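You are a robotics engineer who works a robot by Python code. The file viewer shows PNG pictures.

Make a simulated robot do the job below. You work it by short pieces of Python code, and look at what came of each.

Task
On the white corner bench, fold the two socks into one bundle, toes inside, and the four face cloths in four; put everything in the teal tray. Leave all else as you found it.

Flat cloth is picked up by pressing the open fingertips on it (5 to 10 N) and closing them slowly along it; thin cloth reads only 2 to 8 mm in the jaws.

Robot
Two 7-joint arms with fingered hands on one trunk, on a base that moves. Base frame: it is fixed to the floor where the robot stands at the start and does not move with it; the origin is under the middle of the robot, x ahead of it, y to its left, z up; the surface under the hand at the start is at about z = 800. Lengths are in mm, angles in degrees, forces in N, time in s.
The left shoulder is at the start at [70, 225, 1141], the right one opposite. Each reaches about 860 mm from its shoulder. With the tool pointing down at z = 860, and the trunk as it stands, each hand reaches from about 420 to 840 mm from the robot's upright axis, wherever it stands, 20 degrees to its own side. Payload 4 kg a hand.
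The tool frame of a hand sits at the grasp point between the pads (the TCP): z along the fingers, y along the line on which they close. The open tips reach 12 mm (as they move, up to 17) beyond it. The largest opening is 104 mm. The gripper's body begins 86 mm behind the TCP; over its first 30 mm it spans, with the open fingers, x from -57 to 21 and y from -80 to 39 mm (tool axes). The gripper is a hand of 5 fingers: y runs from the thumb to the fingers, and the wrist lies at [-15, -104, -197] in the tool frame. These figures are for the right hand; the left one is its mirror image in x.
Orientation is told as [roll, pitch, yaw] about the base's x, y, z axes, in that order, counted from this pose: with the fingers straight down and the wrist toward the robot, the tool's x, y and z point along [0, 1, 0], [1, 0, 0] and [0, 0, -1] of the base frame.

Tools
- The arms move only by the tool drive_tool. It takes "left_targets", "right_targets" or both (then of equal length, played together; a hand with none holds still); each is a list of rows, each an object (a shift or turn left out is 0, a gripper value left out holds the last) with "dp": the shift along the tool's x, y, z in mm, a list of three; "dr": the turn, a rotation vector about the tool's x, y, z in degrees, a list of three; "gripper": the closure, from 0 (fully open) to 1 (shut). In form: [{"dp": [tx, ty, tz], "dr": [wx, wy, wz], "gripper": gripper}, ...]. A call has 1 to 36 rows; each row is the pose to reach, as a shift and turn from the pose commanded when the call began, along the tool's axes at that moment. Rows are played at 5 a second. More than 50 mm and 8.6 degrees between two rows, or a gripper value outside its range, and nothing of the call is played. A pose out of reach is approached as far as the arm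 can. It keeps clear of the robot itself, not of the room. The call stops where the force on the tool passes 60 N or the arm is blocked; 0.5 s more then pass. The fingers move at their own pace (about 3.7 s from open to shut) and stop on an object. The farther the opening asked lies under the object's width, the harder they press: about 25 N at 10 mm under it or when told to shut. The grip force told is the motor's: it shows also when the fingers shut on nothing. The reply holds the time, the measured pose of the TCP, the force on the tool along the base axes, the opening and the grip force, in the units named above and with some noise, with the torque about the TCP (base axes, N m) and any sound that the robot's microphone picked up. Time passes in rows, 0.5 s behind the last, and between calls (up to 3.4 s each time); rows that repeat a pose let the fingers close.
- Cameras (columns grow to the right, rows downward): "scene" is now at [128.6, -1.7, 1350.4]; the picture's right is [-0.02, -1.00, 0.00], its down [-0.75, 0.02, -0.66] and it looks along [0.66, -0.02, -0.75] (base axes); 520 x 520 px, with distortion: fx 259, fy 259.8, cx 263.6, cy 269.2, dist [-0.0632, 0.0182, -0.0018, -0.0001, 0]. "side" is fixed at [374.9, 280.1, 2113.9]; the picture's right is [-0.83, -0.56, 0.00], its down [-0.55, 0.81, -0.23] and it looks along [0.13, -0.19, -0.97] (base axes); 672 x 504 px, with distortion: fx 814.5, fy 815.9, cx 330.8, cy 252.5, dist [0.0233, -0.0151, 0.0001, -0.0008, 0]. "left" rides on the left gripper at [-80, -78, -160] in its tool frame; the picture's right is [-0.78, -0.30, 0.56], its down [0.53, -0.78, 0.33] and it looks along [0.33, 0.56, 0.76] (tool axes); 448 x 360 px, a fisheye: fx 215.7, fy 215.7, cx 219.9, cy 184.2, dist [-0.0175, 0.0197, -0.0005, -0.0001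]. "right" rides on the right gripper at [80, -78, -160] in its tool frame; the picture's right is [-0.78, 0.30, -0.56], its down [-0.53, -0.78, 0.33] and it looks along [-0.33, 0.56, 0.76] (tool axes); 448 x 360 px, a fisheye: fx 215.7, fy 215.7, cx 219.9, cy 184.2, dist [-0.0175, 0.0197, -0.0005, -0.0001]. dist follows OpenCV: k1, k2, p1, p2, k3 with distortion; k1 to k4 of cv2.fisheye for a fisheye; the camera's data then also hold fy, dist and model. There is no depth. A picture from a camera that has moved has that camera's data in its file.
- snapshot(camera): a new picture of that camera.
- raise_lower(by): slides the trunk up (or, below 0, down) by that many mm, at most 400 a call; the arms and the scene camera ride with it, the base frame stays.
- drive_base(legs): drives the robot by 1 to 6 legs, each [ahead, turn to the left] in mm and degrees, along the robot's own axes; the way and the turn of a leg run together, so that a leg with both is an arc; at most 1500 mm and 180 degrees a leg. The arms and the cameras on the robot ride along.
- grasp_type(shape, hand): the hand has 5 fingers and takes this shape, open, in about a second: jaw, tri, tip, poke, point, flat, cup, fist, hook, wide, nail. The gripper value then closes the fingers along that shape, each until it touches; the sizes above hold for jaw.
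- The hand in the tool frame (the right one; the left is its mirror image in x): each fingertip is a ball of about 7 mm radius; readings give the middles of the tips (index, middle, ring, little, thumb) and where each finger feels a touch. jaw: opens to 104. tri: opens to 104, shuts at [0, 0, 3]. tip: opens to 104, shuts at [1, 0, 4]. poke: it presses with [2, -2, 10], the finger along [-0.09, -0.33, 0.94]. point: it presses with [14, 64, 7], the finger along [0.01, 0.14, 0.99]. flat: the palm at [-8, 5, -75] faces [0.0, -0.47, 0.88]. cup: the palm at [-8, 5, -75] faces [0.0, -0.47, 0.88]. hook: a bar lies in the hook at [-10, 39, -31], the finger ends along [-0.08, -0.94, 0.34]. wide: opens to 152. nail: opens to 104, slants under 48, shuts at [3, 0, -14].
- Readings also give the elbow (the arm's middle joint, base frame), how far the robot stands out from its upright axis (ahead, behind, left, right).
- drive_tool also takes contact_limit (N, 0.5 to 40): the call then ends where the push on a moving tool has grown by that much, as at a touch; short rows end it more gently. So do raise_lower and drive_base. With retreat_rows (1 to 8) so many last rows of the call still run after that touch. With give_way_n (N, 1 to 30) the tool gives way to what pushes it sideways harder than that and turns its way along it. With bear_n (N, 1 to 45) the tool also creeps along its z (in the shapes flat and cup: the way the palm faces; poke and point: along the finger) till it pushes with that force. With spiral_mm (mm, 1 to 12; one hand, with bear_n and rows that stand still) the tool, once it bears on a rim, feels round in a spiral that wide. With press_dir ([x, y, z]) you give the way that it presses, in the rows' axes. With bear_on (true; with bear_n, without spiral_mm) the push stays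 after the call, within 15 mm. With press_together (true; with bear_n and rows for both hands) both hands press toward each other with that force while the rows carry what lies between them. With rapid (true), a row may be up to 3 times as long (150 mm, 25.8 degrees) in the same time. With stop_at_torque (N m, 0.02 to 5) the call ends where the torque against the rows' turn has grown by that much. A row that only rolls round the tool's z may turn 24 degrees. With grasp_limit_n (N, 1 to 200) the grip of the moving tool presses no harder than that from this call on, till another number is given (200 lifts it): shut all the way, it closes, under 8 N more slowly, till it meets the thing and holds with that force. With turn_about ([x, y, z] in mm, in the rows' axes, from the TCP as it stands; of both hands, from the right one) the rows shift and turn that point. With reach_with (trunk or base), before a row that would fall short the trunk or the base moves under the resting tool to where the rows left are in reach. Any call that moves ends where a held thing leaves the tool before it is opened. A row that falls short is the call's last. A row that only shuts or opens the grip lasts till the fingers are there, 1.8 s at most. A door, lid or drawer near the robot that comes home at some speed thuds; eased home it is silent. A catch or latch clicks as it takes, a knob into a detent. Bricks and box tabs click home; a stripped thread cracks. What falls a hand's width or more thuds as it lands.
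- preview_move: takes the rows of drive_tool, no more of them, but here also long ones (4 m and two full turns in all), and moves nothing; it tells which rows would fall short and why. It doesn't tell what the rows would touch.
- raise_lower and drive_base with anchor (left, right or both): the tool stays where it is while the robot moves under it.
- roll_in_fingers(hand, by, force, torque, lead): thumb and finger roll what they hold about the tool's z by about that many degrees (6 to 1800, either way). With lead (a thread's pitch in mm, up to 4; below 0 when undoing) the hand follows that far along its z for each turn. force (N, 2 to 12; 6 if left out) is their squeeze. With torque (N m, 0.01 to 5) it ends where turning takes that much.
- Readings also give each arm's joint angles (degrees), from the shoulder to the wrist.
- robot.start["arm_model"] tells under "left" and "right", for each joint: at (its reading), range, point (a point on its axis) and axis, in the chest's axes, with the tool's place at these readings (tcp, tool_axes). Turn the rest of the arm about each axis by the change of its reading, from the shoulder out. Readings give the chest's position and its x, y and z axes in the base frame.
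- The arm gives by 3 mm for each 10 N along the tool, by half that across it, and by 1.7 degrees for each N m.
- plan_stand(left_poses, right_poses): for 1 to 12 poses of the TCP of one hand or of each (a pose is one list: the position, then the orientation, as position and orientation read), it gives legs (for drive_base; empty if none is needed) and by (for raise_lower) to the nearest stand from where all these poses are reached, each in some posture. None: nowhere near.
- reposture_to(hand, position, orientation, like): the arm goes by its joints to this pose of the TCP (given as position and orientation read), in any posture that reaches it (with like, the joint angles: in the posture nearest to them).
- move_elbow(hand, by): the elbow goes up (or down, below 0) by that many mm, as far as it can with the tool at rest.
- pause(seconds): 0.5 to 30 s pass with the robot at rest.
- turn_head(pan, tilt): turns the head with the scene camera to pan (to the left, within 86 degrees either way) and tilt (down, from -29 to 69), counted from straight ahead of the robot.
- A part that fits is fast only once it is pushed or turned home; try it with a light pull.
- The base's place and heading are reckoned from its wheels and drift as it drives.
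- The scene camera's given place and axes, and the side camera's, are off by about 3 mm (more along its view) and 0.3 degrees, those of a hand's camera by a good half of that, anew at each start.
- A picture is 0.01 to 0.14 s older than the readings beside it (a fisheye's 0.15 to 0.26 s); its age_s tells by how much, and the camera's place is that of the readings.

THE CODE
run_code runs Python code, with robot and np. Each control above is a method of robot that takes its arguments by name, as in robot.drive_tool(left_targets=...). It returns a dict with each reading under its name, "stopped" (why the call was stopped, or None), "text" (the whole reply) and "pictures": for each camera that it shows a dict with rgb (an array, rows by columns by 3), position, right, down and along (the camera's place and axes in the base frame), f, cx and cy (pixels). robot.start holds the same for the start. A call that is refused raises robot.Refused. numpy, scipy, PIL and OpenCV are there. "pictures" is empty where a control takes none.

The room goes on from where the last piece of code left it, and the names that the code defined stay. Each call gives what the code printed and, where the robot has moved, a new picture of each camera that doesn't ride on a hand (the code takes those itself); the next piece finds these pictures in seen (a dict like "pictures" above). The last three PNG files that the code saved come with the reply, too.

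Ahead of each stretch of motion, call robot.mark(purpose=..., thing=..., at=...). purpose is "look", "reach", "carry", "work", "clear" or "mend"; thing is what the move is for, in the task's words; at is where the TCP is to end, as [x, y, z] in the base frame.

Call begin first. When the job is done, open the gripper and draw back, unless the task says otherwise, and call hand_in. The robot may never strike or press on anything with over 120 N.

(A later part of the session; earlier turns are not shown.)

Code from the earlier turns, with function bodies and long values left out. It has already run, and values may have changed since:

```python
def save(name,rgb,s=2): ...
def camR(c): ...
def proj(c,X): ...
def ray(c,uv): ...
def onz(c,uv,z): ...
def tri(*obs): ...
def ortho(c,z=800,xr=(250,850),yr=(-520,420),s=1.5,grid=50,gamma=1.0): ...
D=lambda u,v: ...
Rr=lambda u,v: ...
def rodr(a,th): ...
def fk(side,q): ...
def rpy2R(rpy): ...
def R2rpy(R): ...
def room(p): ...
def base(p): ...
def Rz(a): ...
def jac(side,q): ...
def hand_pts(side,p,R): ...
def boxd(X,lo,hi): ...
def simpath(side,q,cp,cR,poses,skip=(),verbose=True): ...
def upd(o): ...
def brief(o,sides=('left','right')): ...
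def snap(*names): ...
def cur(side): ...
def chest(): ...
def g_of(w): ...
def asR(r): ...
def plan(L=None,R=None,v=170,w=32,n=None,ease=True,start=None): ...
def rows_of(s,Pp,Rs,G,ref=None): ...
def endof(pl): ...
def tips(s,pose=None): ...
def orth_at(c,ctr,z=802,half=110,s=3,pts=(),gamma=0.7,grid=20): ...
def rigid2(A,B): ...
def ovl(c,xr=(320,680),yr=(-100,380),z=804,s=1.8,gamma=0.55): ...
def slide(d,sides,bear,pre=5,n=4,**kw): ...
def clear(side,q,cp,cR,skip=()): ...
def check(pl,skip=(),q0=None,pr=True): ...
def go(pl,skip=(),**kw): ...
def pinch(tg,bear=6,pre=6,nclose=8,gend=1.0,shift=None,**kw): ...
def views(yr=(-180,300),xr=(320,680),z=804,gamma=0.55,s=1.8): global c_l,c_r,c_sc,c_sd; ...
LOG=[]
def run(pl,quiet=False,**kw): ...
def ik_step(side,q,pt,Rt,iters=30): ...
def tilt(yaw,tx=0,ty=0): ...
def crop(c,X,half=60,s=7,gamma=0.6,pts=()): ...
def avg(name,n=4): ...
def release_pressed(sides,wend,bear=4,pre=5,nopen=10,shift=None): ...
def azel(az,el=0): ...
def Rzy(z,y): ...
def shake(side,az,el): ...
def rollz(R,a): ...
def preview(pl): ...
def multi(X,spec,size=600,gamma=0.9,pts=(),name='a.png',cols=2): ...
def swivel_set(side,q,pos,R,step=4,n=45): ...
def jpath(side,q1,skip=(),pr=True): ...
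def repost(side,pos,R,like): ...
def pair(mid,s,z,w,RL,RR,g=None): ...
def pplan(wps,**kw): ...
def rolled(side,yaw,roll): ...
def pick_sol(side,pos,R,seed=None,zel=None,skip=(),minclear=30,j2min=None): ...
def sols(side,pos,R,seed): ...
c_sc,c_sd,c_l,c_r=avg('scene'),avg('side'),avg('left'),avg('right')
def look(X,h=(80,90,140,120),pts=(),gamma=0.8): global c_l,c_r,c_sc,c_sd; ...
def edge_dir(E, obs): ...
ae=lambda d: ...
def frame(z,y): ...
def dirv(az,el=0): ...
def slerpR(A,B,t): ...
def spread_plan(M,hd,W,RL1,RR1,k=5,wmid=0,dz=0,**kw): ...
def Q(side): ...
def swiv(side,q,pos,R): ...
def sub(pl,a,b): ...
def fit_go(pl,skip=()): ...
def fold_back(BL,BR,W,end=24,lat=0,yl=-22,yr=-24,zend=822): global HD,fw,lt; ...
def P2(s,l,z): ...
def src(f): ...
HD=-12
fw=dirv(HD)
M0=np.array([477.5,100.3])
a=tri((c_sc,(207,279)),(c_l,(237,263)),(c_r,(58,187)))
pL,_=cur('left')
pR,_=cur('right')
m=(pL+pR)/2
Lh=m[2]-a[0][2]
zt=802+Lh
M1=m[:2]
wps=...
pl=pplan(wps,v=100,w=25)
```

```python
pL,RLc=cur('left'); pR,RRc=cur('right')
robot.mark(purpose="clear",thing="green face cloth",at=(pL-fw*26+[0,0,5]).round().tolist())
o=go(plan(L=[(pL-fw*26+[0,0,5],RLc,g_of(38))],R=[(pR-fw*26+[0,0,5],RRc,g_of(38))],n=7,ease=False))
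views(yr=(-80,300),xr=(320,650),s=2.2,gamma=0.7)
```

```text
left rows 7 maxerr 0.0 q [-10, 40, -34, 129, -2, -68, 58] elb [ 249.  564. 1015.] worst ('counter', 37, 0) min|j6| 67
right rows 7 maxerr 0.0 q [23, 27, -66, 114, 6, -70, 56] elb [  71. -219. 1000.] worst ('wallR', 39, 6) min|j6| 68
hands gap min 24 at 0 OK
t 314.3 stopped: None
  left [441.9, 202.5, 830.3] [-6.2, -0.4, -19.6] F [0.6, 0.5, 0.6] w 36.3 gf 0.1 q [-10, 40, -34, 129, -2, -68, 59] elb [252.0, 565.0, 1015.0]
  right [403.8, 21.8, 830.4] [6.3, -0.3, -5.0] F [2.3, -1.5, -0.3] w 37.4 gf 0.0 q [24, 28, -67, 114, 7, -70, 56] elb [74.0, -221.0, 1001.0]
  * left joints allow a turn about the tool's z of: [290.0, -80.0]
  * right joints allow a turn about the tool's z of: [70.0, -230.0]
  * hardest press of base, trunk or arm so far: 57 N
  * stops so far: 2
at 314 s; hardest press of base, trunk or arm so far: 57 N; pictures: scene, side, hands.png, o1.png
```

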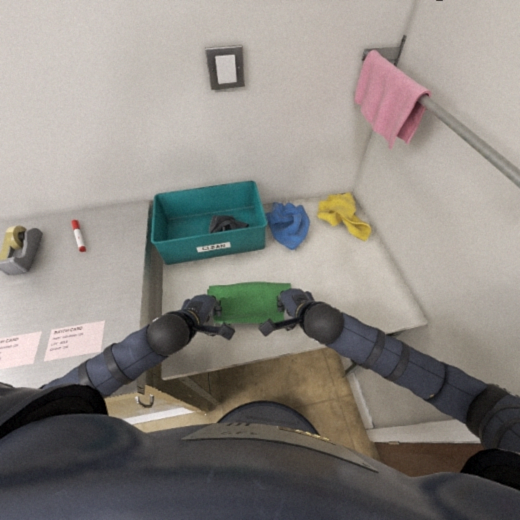

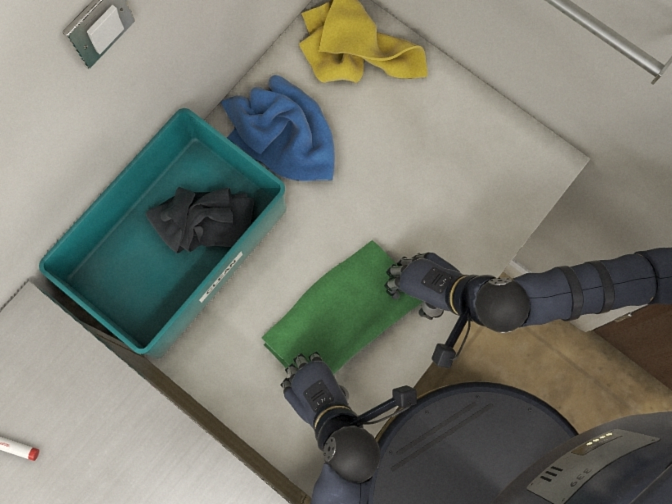

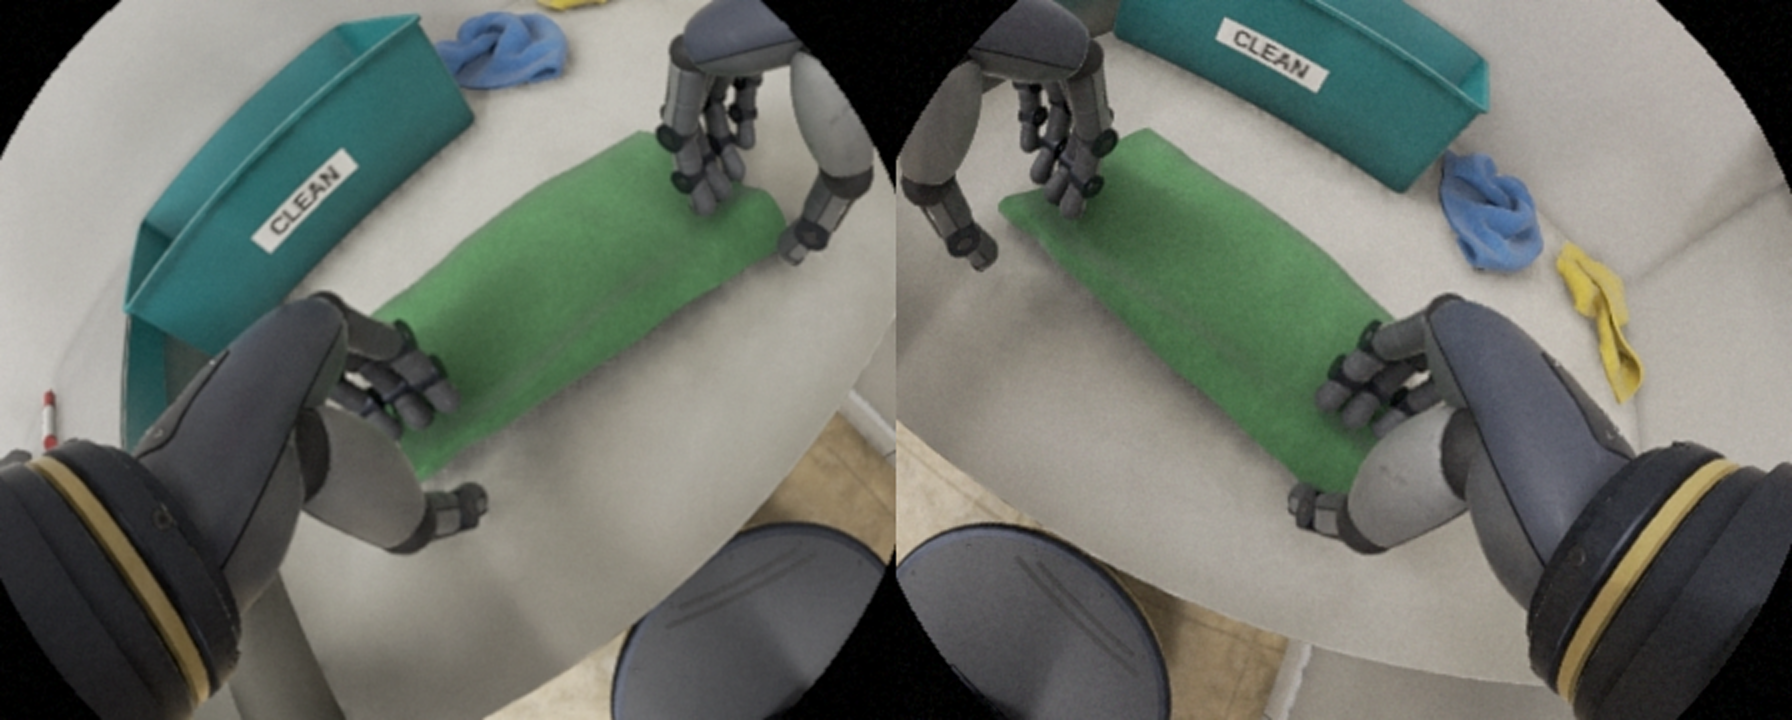

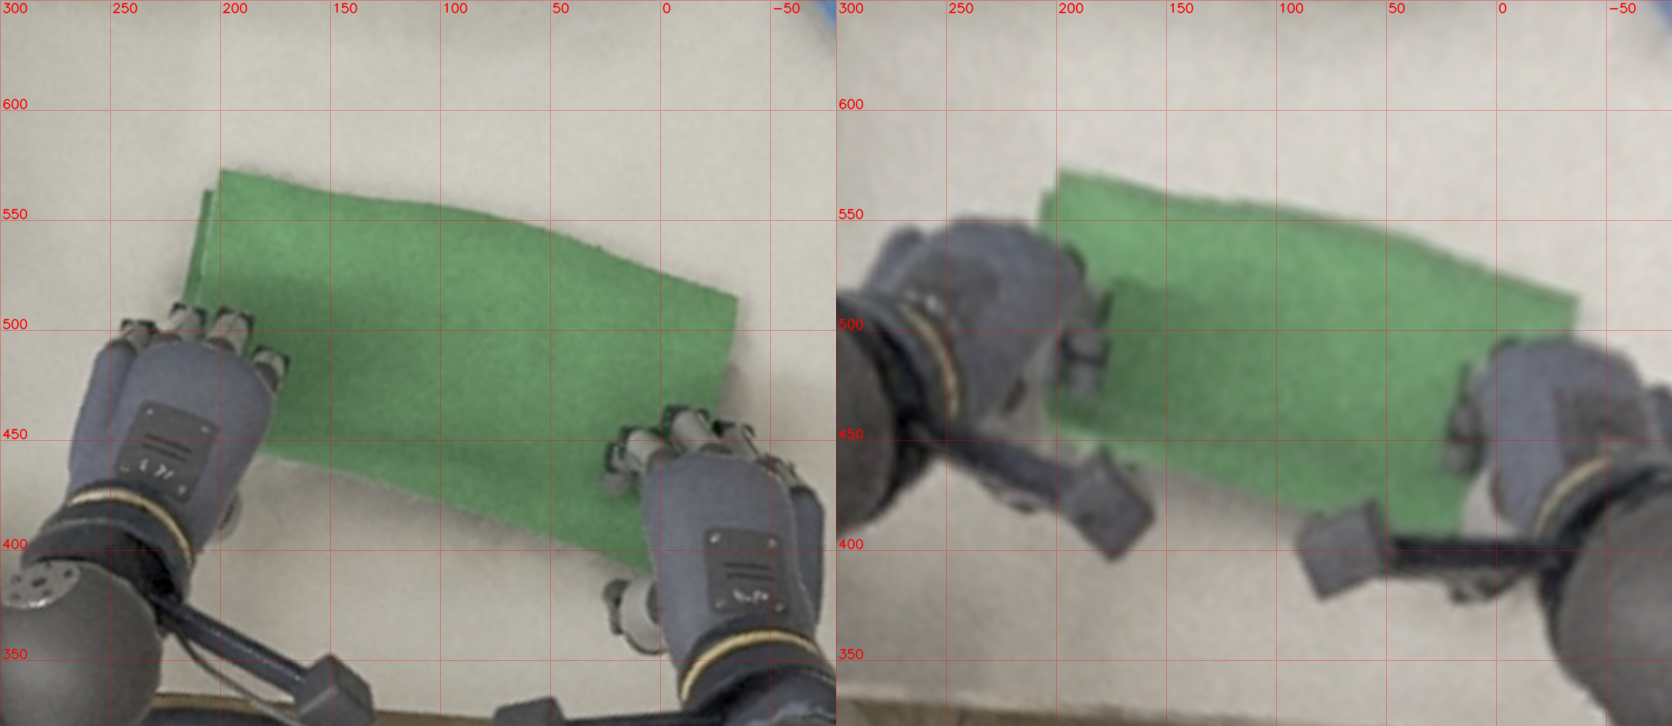

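```python
c_sc,c_sd,c_l,c_r=avg('scene',6),avg('side',6),avg('left',6),avg('right',6)
multi(np.array([720,-300,1200.]),[(c_sc,55)],size=900,gamma=0.9,name='a.png',cols=1)
multi(np.array([730,-110,815.]),[(c_sc,32),(c_sd,70),(c_l,45),(c_r,45)],size=700,gamma=0.7,name='b.png')
multi(np.array([730,-320,815.]),[(c_sc,35),(c_sd,75),(c_r,50)],size=650,gamma=0.9,name='c.png',cols=3)
```

```text
at 314 s; hardest press of base, trunk or arm so far: 57 N; pictures: a.png, b.png, c.png
```

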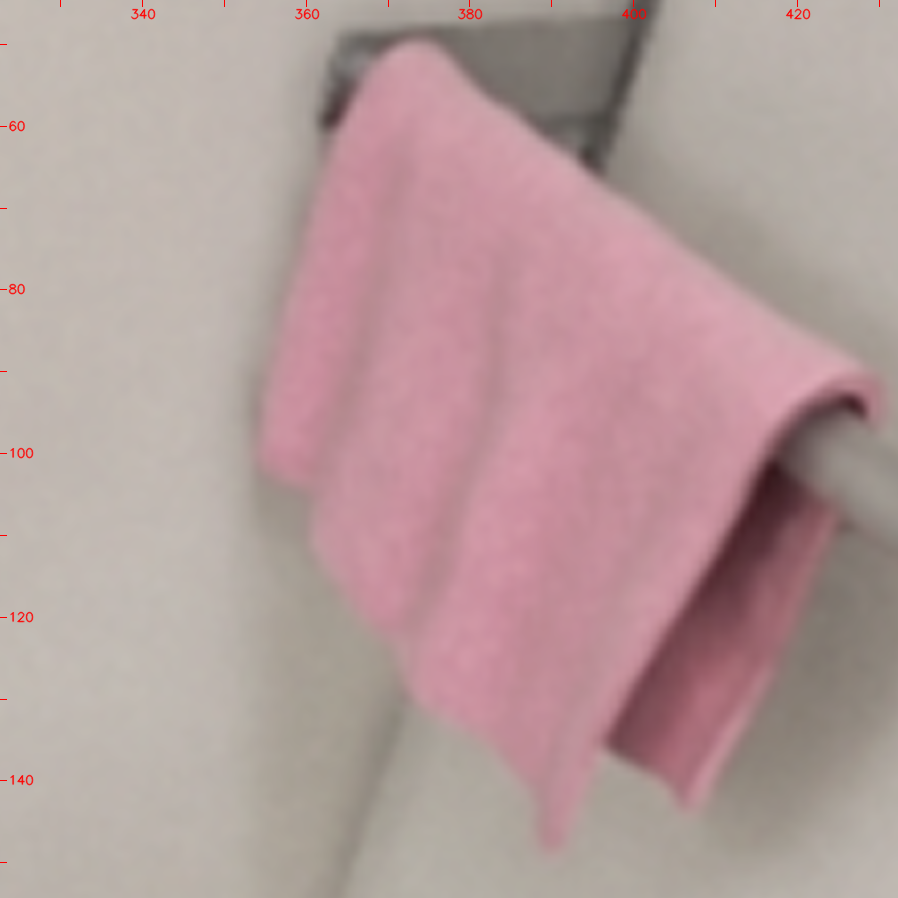

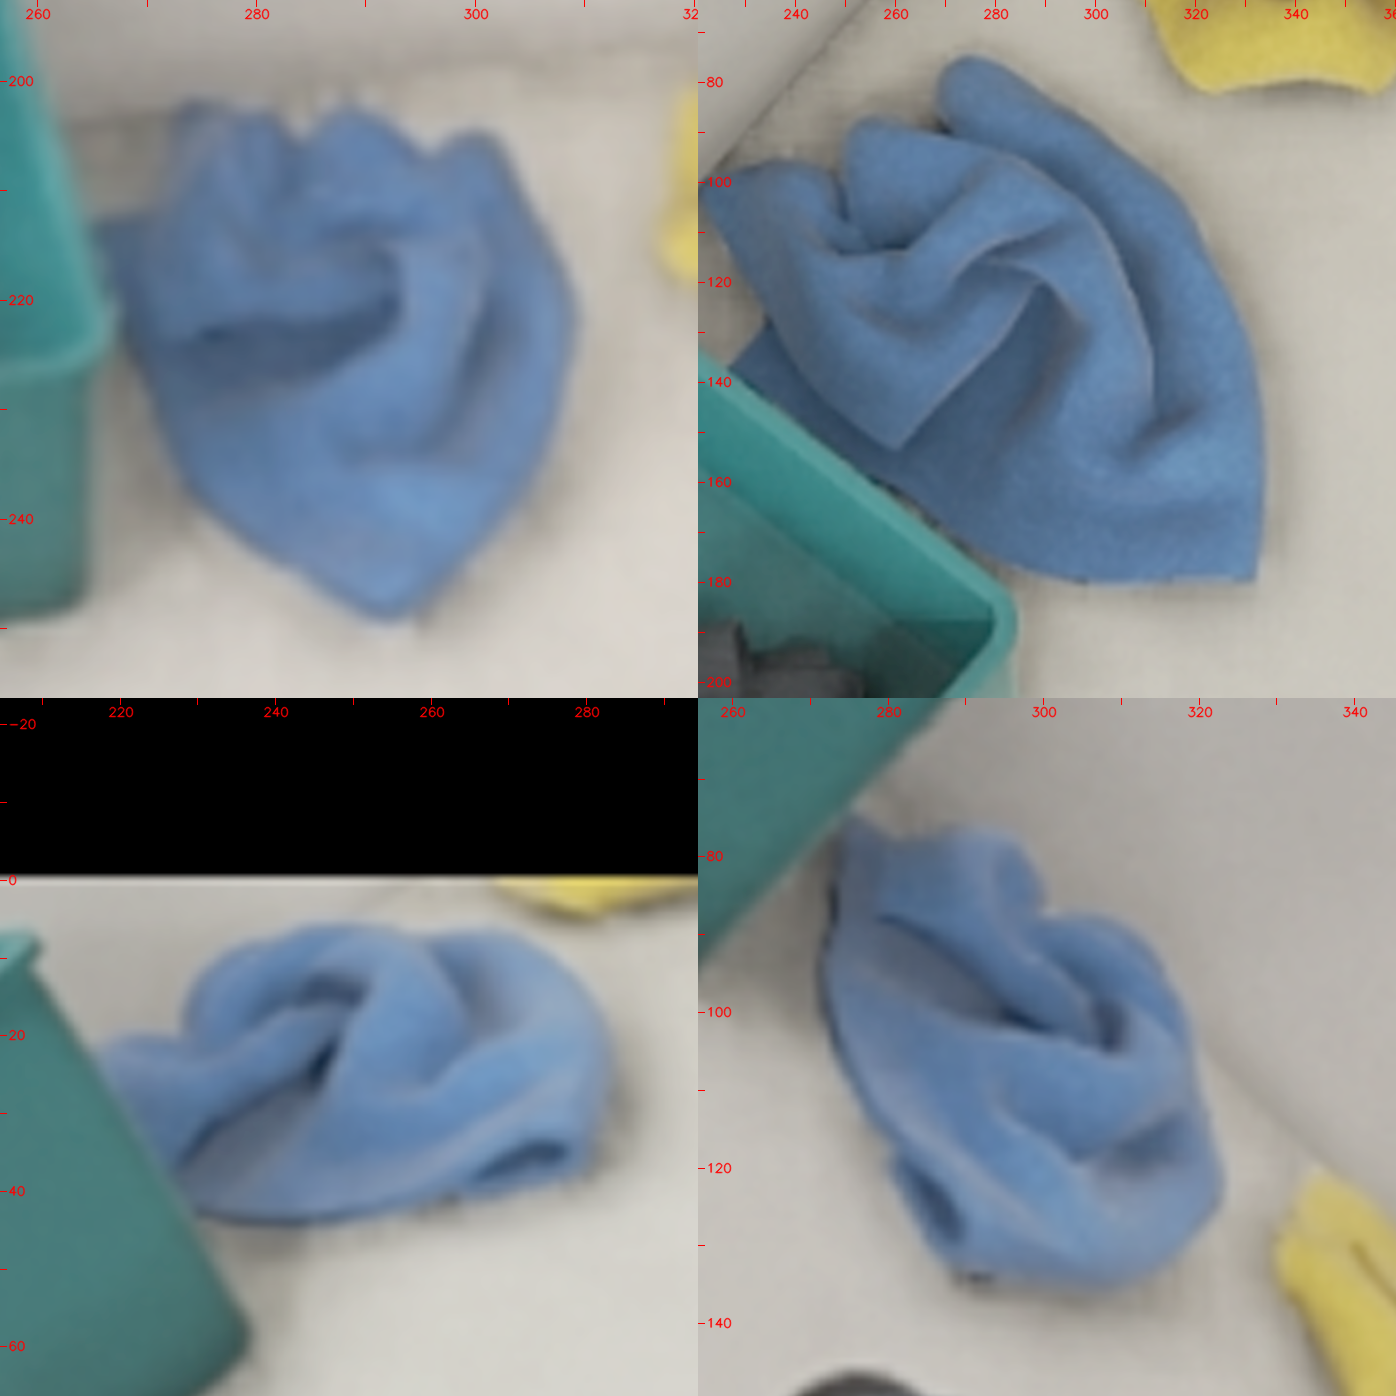

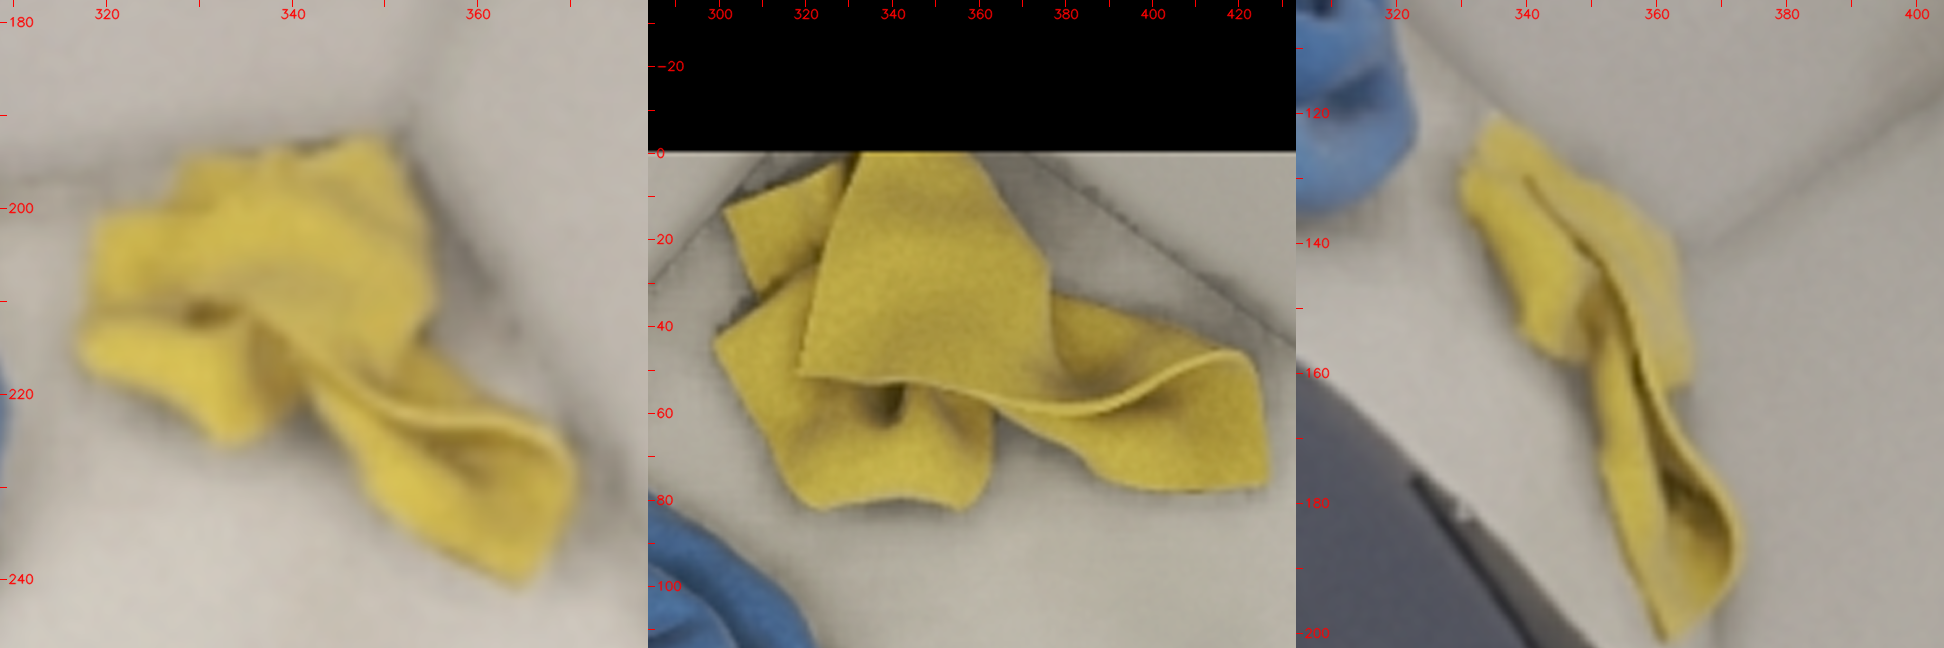

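```python
def azel_of(R):
    z=R[:,2]; y=R[:,1]; return (round(np.degrees(np.arctan2(z[1],z[0]))),round(np.degrees(np.arcsin(z[2]))),'y',round(np.degrees(np.arctan2(y[1],y[0]))),round(np.degrees(np.arcsin(y[2]))))
for i,(pl_,q0_,ch_,q1_) in enumerate(LOG):
    s_=''
    for s in pl_:
        P_,R_,G_=pl_[s]
        s_+=f" {s[0]} n{len(P_)} {np.round(P_[-1]).astype(int).tolist()} {azel_of(R_[-1])} g{G_[-1]:.2f} q{np.round(q1_[s]).astype(int).tolist()} |"
    if 8<=i<=40: print(i,np.round(ch_[0]).astype(int).tolist(),s_)
```

```text
code125:3: RuntimeWarning: invalid value encountered in arcsin
  z=R[:,2]; y=R[:,1]; return (round(np.degrees(np.arctan2(z[1],z[0]))),round(np.degrees(np.arcsin(z[2]))),'y',round(np.degrees(np.arctan2(y[1],y[0]))),round(np.degrees(np.arcsin(y[2]))))
Traceback (most recent call last):
  File "code125", line 8, in <module>
    s_+=f" {s[0]} n{len(P_)} {np.round(P_[-1]).astype(int).tolist()} {azel_of(R_[-1])} g{G_[-1]:.2f} q{np.round(q1_[s]).astype(int).tolist()} |"
                                                                      ~~~~~~~^^^^^^^^
  File "code125", line 3, in azel_of
    z=R[:,2]; y=R[:,1]; return (round(np.degrees(np.arctan2(z[1],z[0]))),round(np.degrees(np.arcsin(z[2]))),'y',round(np.degrees(np.arctan2(y[1],y[0]))),round(np.degrees(np.arcsin(y[2]))))
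                                                                         ~~~~~^^^^^^^^^^^^^^^^^^^^^^^^^^^^^
ValueError: cannot convert float NaN to integer
at 314 s; hardest press of base, trunk or arm so far: 57 N; pictures: none, as the robot has not moved
```

```python
def azel_of(R):
    f=lambda v:(round(np.degrees(np.arctan2(v[1],v[0]))),round(np.degrees(np.arcsin(np.clip(v[2],-1,1)))))
    return f(R[:,2]),f(R[:,1])
for i,(pl_,q0_,ch_,q1_) in enumerate(LOG):
    s_=''
    for s in pl_:
        P_,R_,G_=pl_[s]
        s_+=f" {s[0]} n{len(P_)} {np.round(P_[-1]).astype(int).tolist()} {azel_of(R_[-1])} g{G_[-1]:.2f} q{np.round(q1_[s]).astype(int).tolist()} |"
    if 10<=i<=36: print(i,np.round(ch_[0]).astype(int).tolist(),s_)
```

```text
10 [38, 190, 1273]  l n17 [760, 82, 828] ((-60, -87), (-60, 3)) g1.00 q[57, 25, -67, 44, 84, -37, -30] |
11 [37, 190, 1274]  l n11 [640, 150, 1010] ((-158, -90), (-45, 0)) g0.52 q[65, 55, -70, 108, 57, -61, 34] |
12 [38, 190, 1273]  r n22 [315, -256, 1142] ((-16, 16), (-106, 0)) g0.71 q[-24, 14, -9, 140, -76, -47, 170] |
13 [38, 190, 1273]  r n5 [351, -269, 1154] ((-16, 16), (-106, 0)) g0.71 q[-15, 14, -10, 136, -70, -48, 164] |
14 [38, 190, 1273]  r n7 [351, -269, 1154] ((-16, 16), (-106, 0)) g1.00 q[-15, 14, -10, 136, -70, -48, 164] |
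15 [38, 190, 1273]  r n17 [510, 0, 1212] ((50, -25), (-40, 0)) g1.00 q[42, 20, -35, 131, 26, -79, 100] |
16 [38, 190, 1273]  l n11 [514, 82, 1052] ((-114, -32), (-24, 0)) g0.74 q[39, 63, -57, 125, 51, -26, 85] |
17 [38, 190, 1272]  l n7 [497, 31, 1018] ((-114, -32), (-24, 0)) g0.74 q[34, 51, -56, 121, 38, -31, 88] |
18 [38, 190, 1272]  l n7 [497, 31, 1018] ((-114, -32), (-24, 0)) g1.00 q[34, 51, -56, 121, 38, -31, 89] |
19 [38, 190, 1272]  l n12 [525, 172, 1095] ((-114, -50), (-24, 0)) g1.00 q[48, 79, -52, 132, 70, -41, 70] | r n12 [483, -30, 1095] ((35, -42), (-55, 0)) g1.00 q[35, 22, -48, 133, 6, -94, 106] |
20 [38, 190, 1273]  l n23 [596, 158, 902] ((-126, -78), (-36, 0)) g1.00 q[46, 57, -67, 108, 45, -47, 49] | r n23 [559, -36, 902] ((28, -78), (-62, 0)) g1.00 q[44, 6, -63, 87, 3, -98, 99] |
21 [38, 190, 1274]  l n15 [474, 167, 820] ((-124, -90), (-36, 0)) g1.00 q[31, 52, -76, 121, 8, -62, 68] | r n15 [466, -29, 820] ((30, -90), (-62, 0)) g1.00 q[35, 9, -70, 90, -1, -104, 100] |
22 [38, 190, 1274]  l n11 [490, 195, 895] ((0, -90), (-70, 0)) g0.52 q[48, 67, -81, 124, 47, -40, 21] | r n11 [462, -55, 890] ((0, -90), (-55, 0)) g0.75 q[39, 16, -67, 104, 5, -109, 92] |
23 [38, 190, 1273]  l n9 [434, 169, 826] ((-45, -87), (-45, 3)) g0.81 q[26, 54, -76, 126, 1, -58, 65] | r n9 [471, -34, 818] ((0, -90), (-5, 0)) g0.71 q[15, 12, -41, 101, 4, -70, 25] |
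24 [38, 190, 1273]  r n7 [471, -33, 819] ((-95, -90), (-5, 0)) g1.00 q[15, 12, -41, 101, 4, -70, 25] |
25 [38, 190, 1273]  l n9 [430, 149, 826] ((0, -90), (-90, 0)) g0.60 q[52, 55, -95, 116, 48, -32, 6] |
26 [37, 190, 1273]  l n17 [596, 128, 886] ((0, -90), (-80, 0)) g1.00 q[65, 50, -89, 94, 82, -37, -15] | r n17 [590, -38, 846] ((-95, -90), (-5, 0)) g1.00 q[35, 4, -46, 76, 12, -66, 26] |
27 [38, 190, 1273]  l n12 [506, 157, 838] ((0, -90), (-100, 0)) g1.00 q[58, 54, -92, 102, 88, -35, -38] | r n12 [508, -17, 830] ((0, -90), (-15, 0)) g1.00 q[22, 8, -48, 94, -2, -74, 41] |
28 [38, 190, 1274]  l n13 [520, 200, 895] ((85, -90), (-100, 0)) g0.42 q[62, 64, -88, 108, 97, -42, -45] | r n13 [480, -125, 900] ((-104, -90), (-20, 0)) g0.71 q[26, 22, -39, 108, 11, -83, 39] |
29 [38, 190, 1274]  l n6 [506, 164, 823] ((0, -90), (-100, 0)) g0.62 q[56, 54, -92, 101, 89, -33, -41] |
30 [38, 190, 1274]  l n8 [506, 164, 823] ((-36, -90), (-100, 0)) g1.00 q[56, 54, -92, 101, 89, -33, -41] |
31 [38, 190, 1274]  l n22 [512, 88, 1195] ((-100, -32), (-10, 0)) g1.00 q[68, 68, -62, 139, 46, -50, 118] | r n22 [450, -105, 1000] ((62, -35), (-28, 0)) g0.73 q[5, 25, -9, 120, 51, -58, 45] |
32 [38, 190, 1273]  r n11 [572, 18, 916] ((92, -8), (2, 0)) g0.69 q[31, 3, -21, 51, 101, -64, -13] |
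33 [38, 190, 1273]  r n7 [571, 85, 909] ((92, -6), (2, 0)) g0.69 q[28, -1, -27, 53, 103, -56, -13] |
34 [38, 190, 1272]  r n7 [572, 84, 909] ((92, -6), (2, 0)) g1.00 q[28, -1, -27, 53, 103, -56, -13] |
35 [38, 190, 1272]  l n18 [520, 205, 960] ((-112, -55), (-22, 0)) g1.00 q[50, 80, -82, 128, 34, -25, 88] | r n18 [548, 65, 1175] ((60, -55), (-30, 0)) g1.00 q[64, 10, -52, 112, 35, -94, 91] |
36 [38, 190, 1274]  l n9 [500, 235, 990] ((-108, -50), (-18, 0)) g0.73 q[46, 90, -79, 134, 27, -19, 100] |
at 314 s; hardest press of base, trunk or arm so far: 57 N; pictures: none, as the robot has not moved
```

```python
pL,RLc=cur('left'); pR,RRc=cur('right')
RL=rolled('left',-104,0)
RP=shake('right',-12,14)
pl=plan(L=[(pL+[2,0,28],RLc,g_of(40)),(np.array([465,175,885.]),rolled('left',-55,3),g_of(50)),(np.array([488,97,845.]),RL,g_of(58))],
        R=[(pR+[2,-2,32],RRc,g_of(38)),(np.array([470,-110,1000.]),shake('right',50,-35),g_of(32)),(np.array([560,-275,1143.]),RP,g_of(30))],v=170,w=32)
r=check(pl); preview(pl)
```

```text
left rows 24 maxerr 0.1 q [34, 40, -56, 100, 71, -59, -39] elb [ 417.  484. 1060.] worst ('counter', 46, 0) min|j6| 55
right rows 24 maxerr 0.2 q [19, 8, -21, 100, -68, -49, 166] elb [ 108. -131.  969.] worst ('wallR', -16, 9) min|j6| 33
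hands gap min 24 at 0 NOT OK
preview: every row is in reach
at 314 s; hardest press of base, trunk or arm so far: 57 N; pictures: scene, side
```

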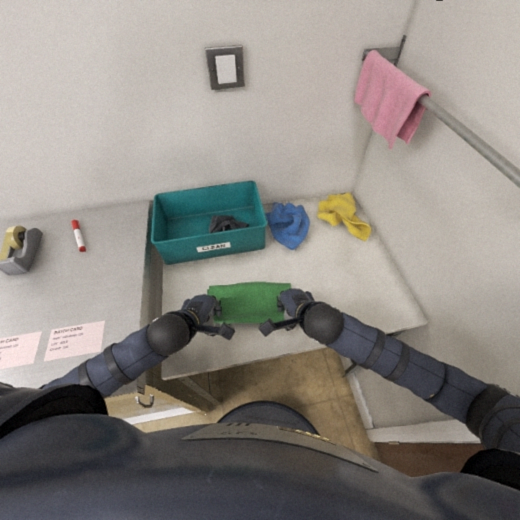

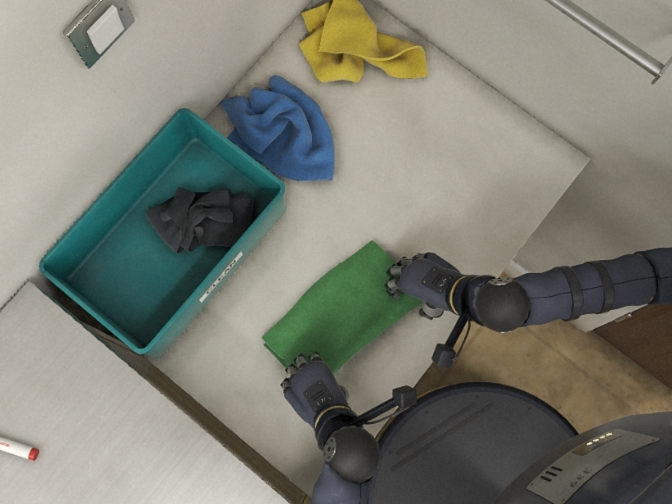

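```python
Lw=[(pL+[2,0,28],RLc,g_of(40)),(np.array([465,175,885.]),rolled('left',-55,3),g_of(50)),(np.array([488,97,845.]),RL,g_of(58))]
RP=shake('right',-6,10)
for via,Rv in [((510,-90,950),rolled('right',-40,20)),((520,-110,960),shake('right',30,-55)),((540,-120,990),shake('right',25,-45))]:
    pl=plan(L=Lw,R=[(pR+[6,-2,30],RRc,g_of(38)),(np.array(via,float),Rv,g_of(32)),(np.array([570,-283,1143.]),RP,g_of(30))],v=170,w=32)
    r=check(pl)
```

```text
left rows 24 maxerr 0.1 q [34, 40, -56, 100, 71, -59, -39] elb [ 416.  484. 1059.] worst ('counter', 46, 0) min|j6| 56
right rows 24 maxerr 0.0 q [19, 8, -16, 102, -56, -42, 153] elb [ 107. -132.  969.] worst ('pink', 14, 20) min|j6| 39
hands gap min 24 at 0 OK
left rows 24 maxerr 0.1 q [34, 40, -56, 100, 71, -59, -39] elb [ 417.  484. 1060.] worst ('counter', 46, 0) min|j6| 55
right rows 24 maxerr 0.2 q [19, 8, -16, 102, -56, -41, 153] elb [ 107. -132.  969.] worst ('pink', 15, 22) min|j6| 41
hands gap min 24 at 0 OK
left rows 24 maxerr 0.2 q [34, 40, -56, 100, 71, -59, -39] elb [ 417.  484. 1060.] worst ('counter', 46, 0) min|j6| 55
right rows 24 maxerr 0.2 q [19, 8, -16, 102, -56, -41, 153] elb [ 107. -132.  969.] worst ('pink', 15, 21) min|j6| 41
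hands gap min 24 at 0 OK
at 314 s; hardest press of base, trunk or arm so far: 57 N; pictures: none, as the robot has not moved
```

```python
pl=plan(L=Lw,R=[(pR+[6,-2,30],RRc,g_of(38)),(np.array([525,-100,960.]),shake('right',35,-58),g_of(32)),(np.array([570,-283,1143.]),RP,g_of(30))],v=170,w=32)
robot.mark(purpose="reach",thing="green face cloth (left hand), pink face cloth (right hand)",at=[488,97,845])
o=go(pl)
views(yr=(-80,300),xr=(320,650),s=2.2,gamma=0.7)
```

```text
left rows 24 maxerr 0.1 q [34, 40, -56, 100, 71, -59, -39] elb [ 417.  484. 1060.] worst ('counter', 46, 0) min|j6| 55
right rows 24 maxerr 0.2 q [19, 8, -16, 102, -56, -41, 153] elb [ 107. -132.  969.] worst ('pink', 15, 21) min|j6| 41
hands gap min 24 at 0 OK
t 319.4 stopped: None
  left [488.2, 96.7, 844.3] [-0.1, -0.1, -104.0] F [0.0, 1.8, -0.2] w 57.4 gf 0.0 q [33, 39, -55, 100, 71, -59, -39] elb [415.0, 484.0, 1057.0]
  right [571.1, -282.0, 1143.0] [99.7, -0.5, -95.8] F [-0.2, 0.2, -1.7] w 32.9 gf 0.0 q [19, 9, -18, 102, -55, -42, 154] elb [106.0, -139.0, 972.0]
  * left joints allow a turn about the tool's z of: [160.0, -150.0]
  * right joints allow a turn about the tool's z of: [150.0, -290.0]
  * hardest press of base, trunk or arm so far: 57 N
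  * stops so far: 2
at 319 s; hardest press of base, trunk or arm so far: 57 N; pictures: scene, side, hands.png, o1.png
```

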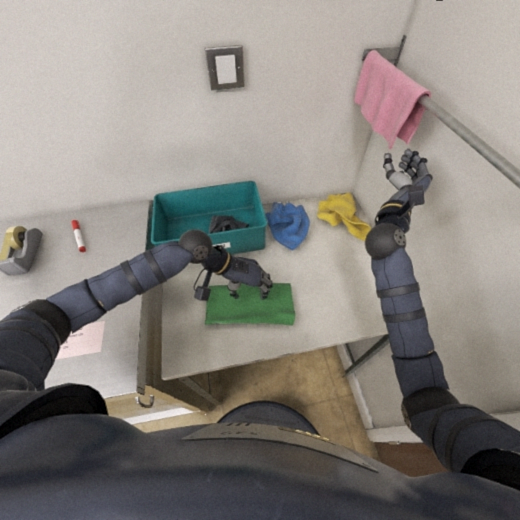

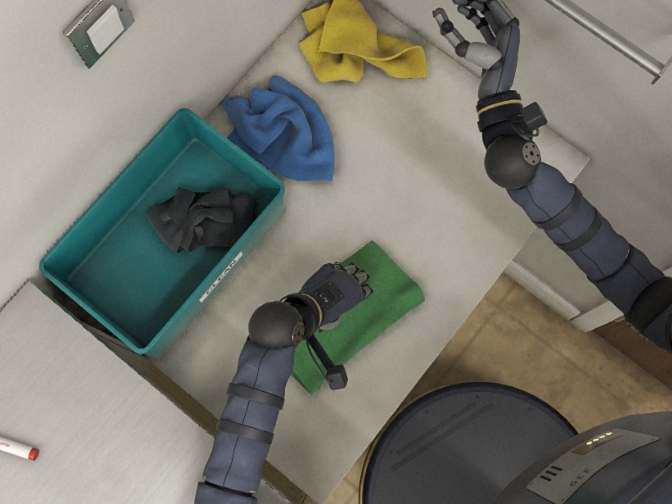

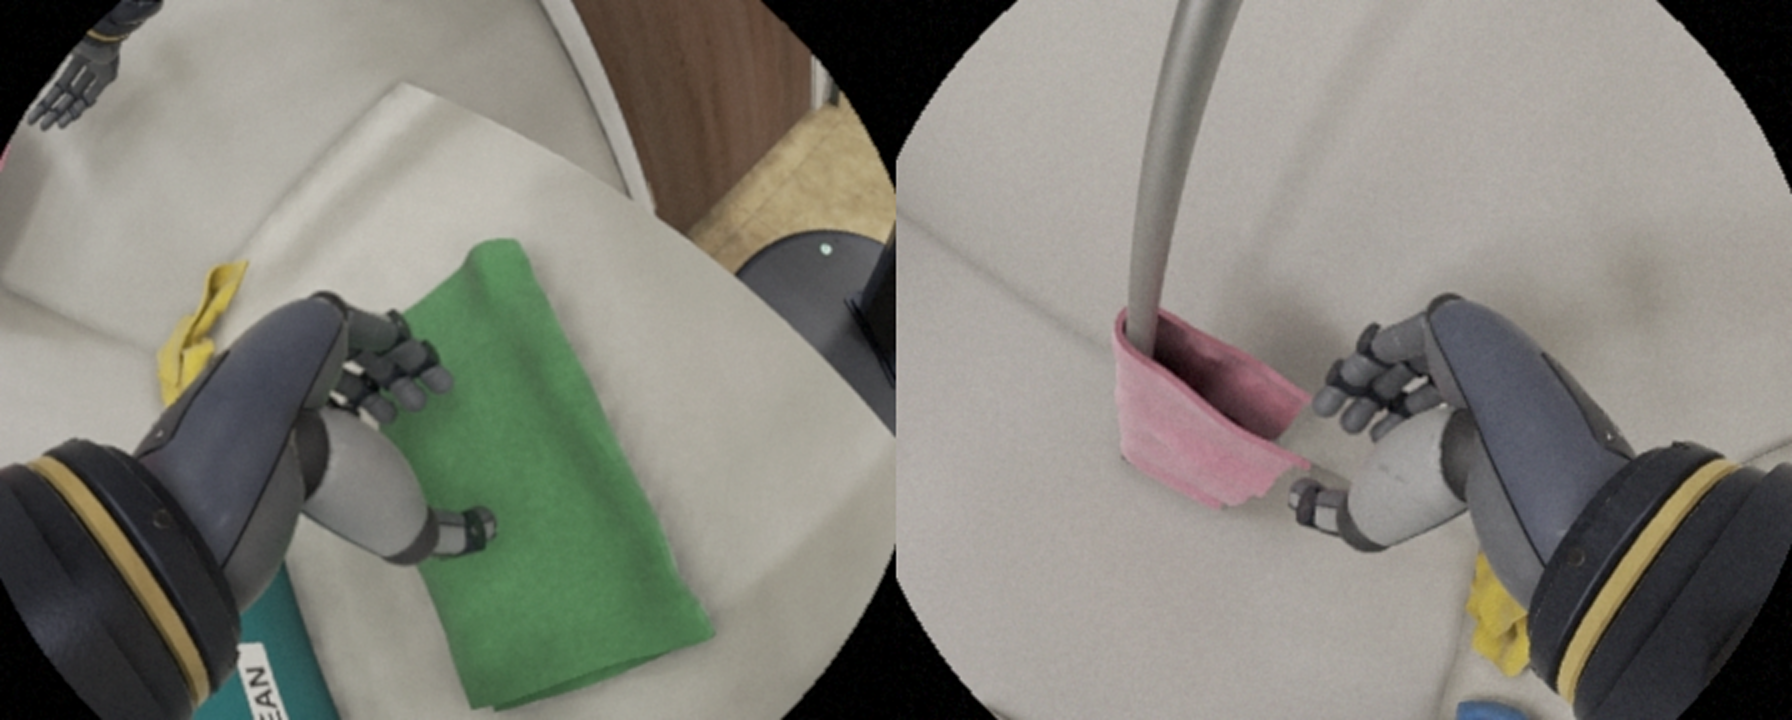

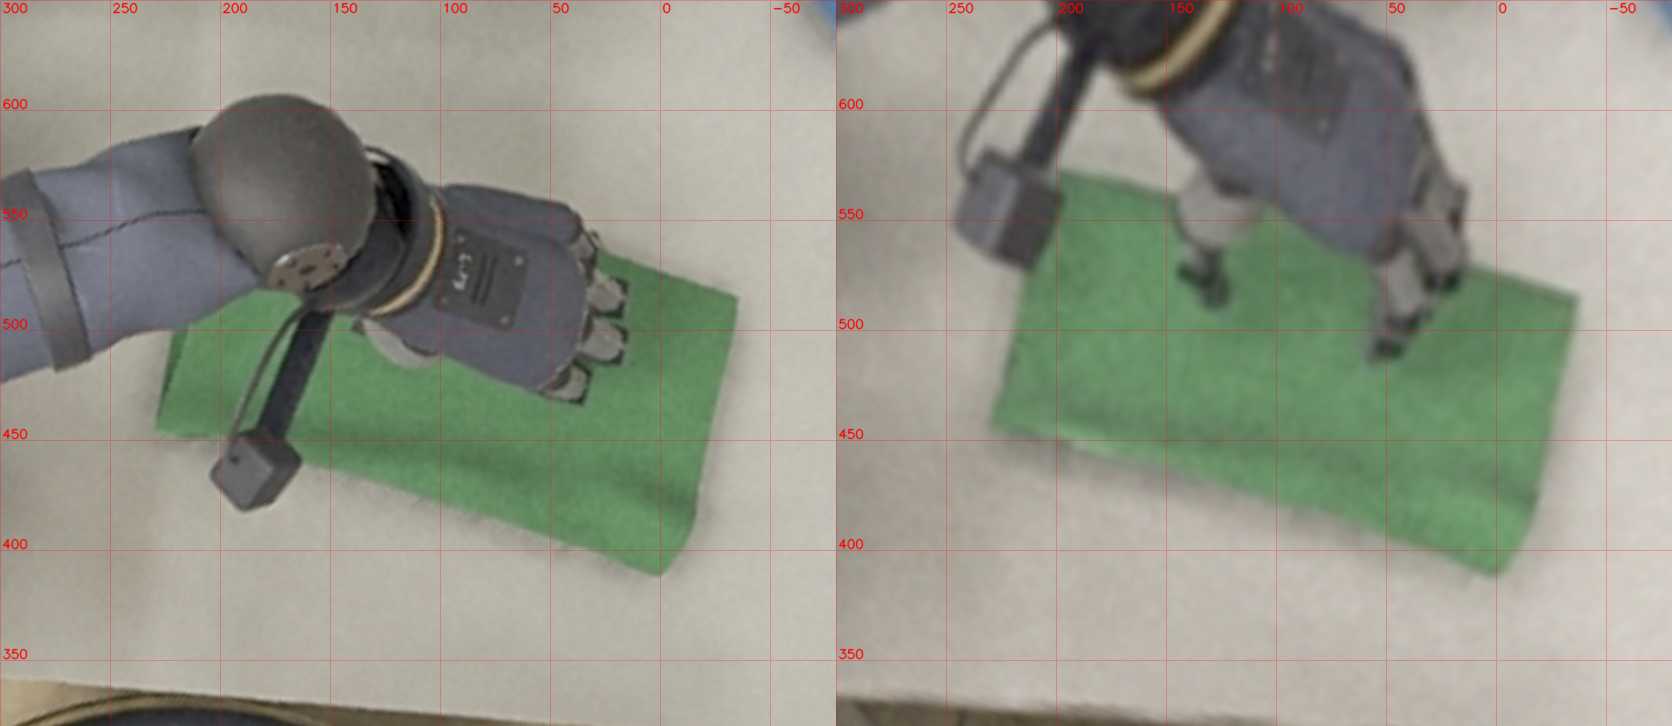

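```python
robot.mark(purpose="work",thing="green face cloth",at=[483,98,818])
o=pinch({'left':[483,98,821]},bear=8,pre=7,nclose=10,grasp_limit_n=16)
views(yr=(-80,300),xr=(320,650),s=2.2,gamma=0.7)
```

```text
t 323.8 stopped: None
  left [482.3, 96.0, 815.1] [-0.1, -0.4, -104.4] F [-1.7, -1.0, 8.2] w 18.1 gf 16.4 q [31, 38, -56, 97, 71, -56, -42] elb [406.0, 480.0, 1047.0]
  * left_mean force: [-0.85, -0.45, 8.06]
  * right_mean force: [0.32, -0.74, -1.59]
  * left joints allow a turn about the tool's z of: [160.0, -140.0]
  * hardest press of base, trunk or arm so far: 57 N
  * stops so far: 2
at 324 s; hardest press of base, trunk or arm so far: 57 N; pictures: scene, side, hands.png, o1.png
```

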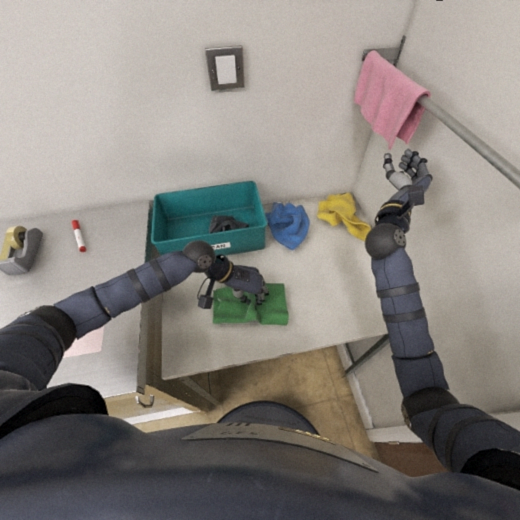

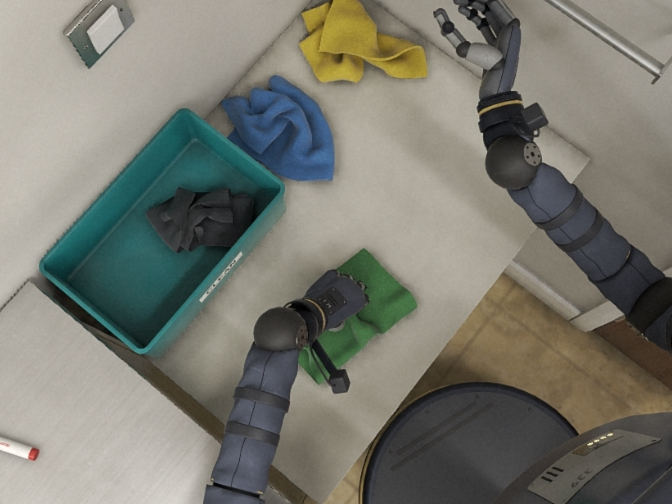

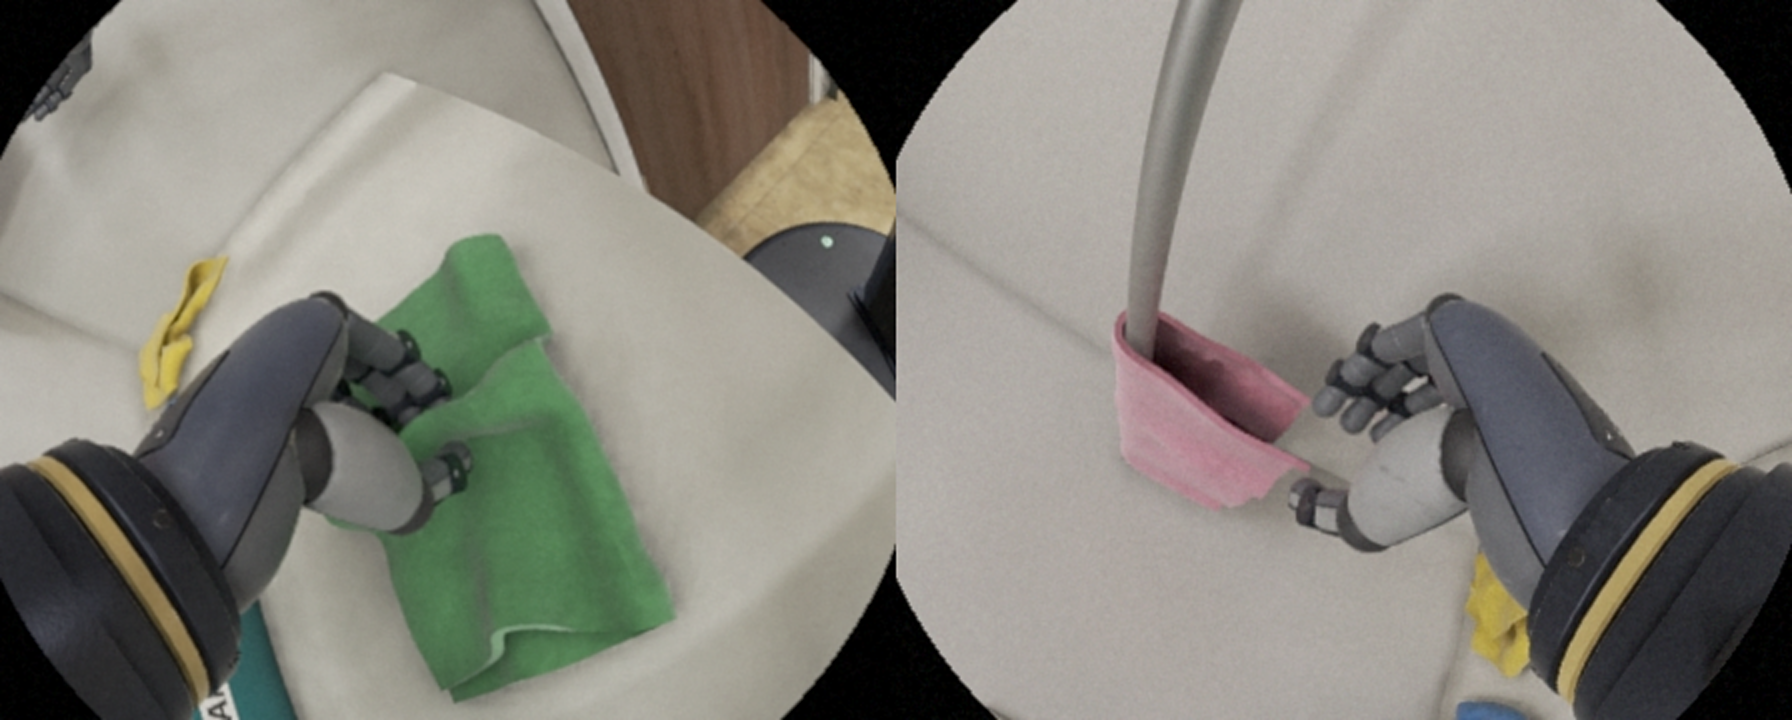

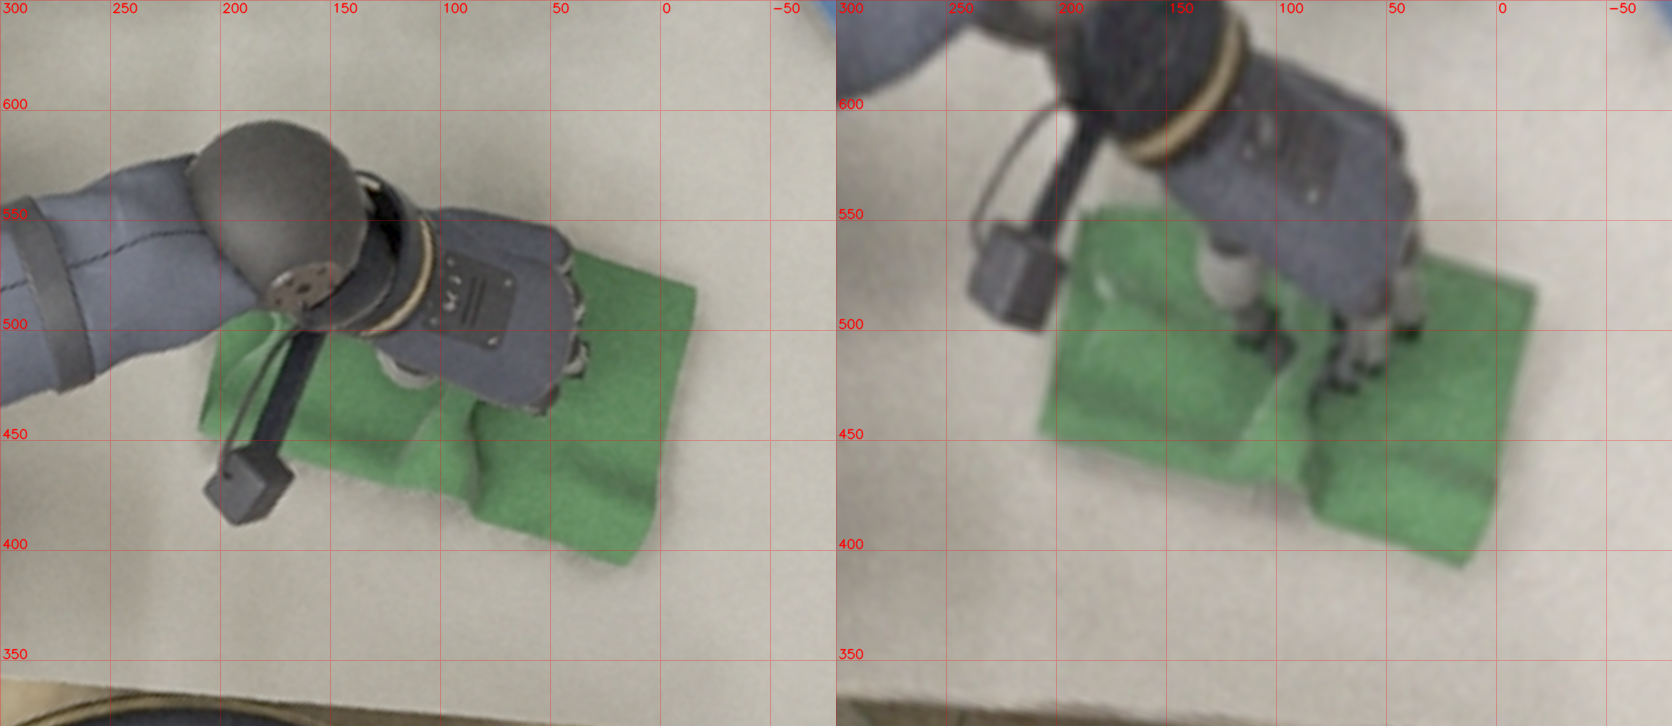

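```python
pL,RLc=cur('left')
robot.mark(purpose="carry",thing="green face cloth",at=[760,280,1040])
o=go(plan(L=[(pL+[0,0,70],RLc,1.0),(np.array([500,110,960.]),rolled('left',-102,0),1.0)],v=110))
look([500,110,900],h=(50,90,130,0),gamma=0.7)
```

```text
left rows 9 maxerr 0.1 q [41, 45, -49, 111, 77, -70, -28] elb [ 440.  498. 1098.] worst ('counter', 64, 0) min|j6| 57
hands gap min 208 at 6 OK
t 326.1 stopped: None
  left [499.8, 111.5, 955.4] [0.0, 0.5, -102.1] F [-0.7, 1.1, -2.5] w 11.5 gf 16.5 q [41, 44, -49, 111, 76, -70, -28] elb [439.0, 499.0, 1096.0]
  * left joints allow a turn about the tool's z of: [170.0, -100.0]
  * hardest press of base, trunk or arm so far: 57 N
  * stops so far: 2
at 327 s; hardest press of base, trunk or arm so far: 57 N; pictures: scene, side, a.png
```

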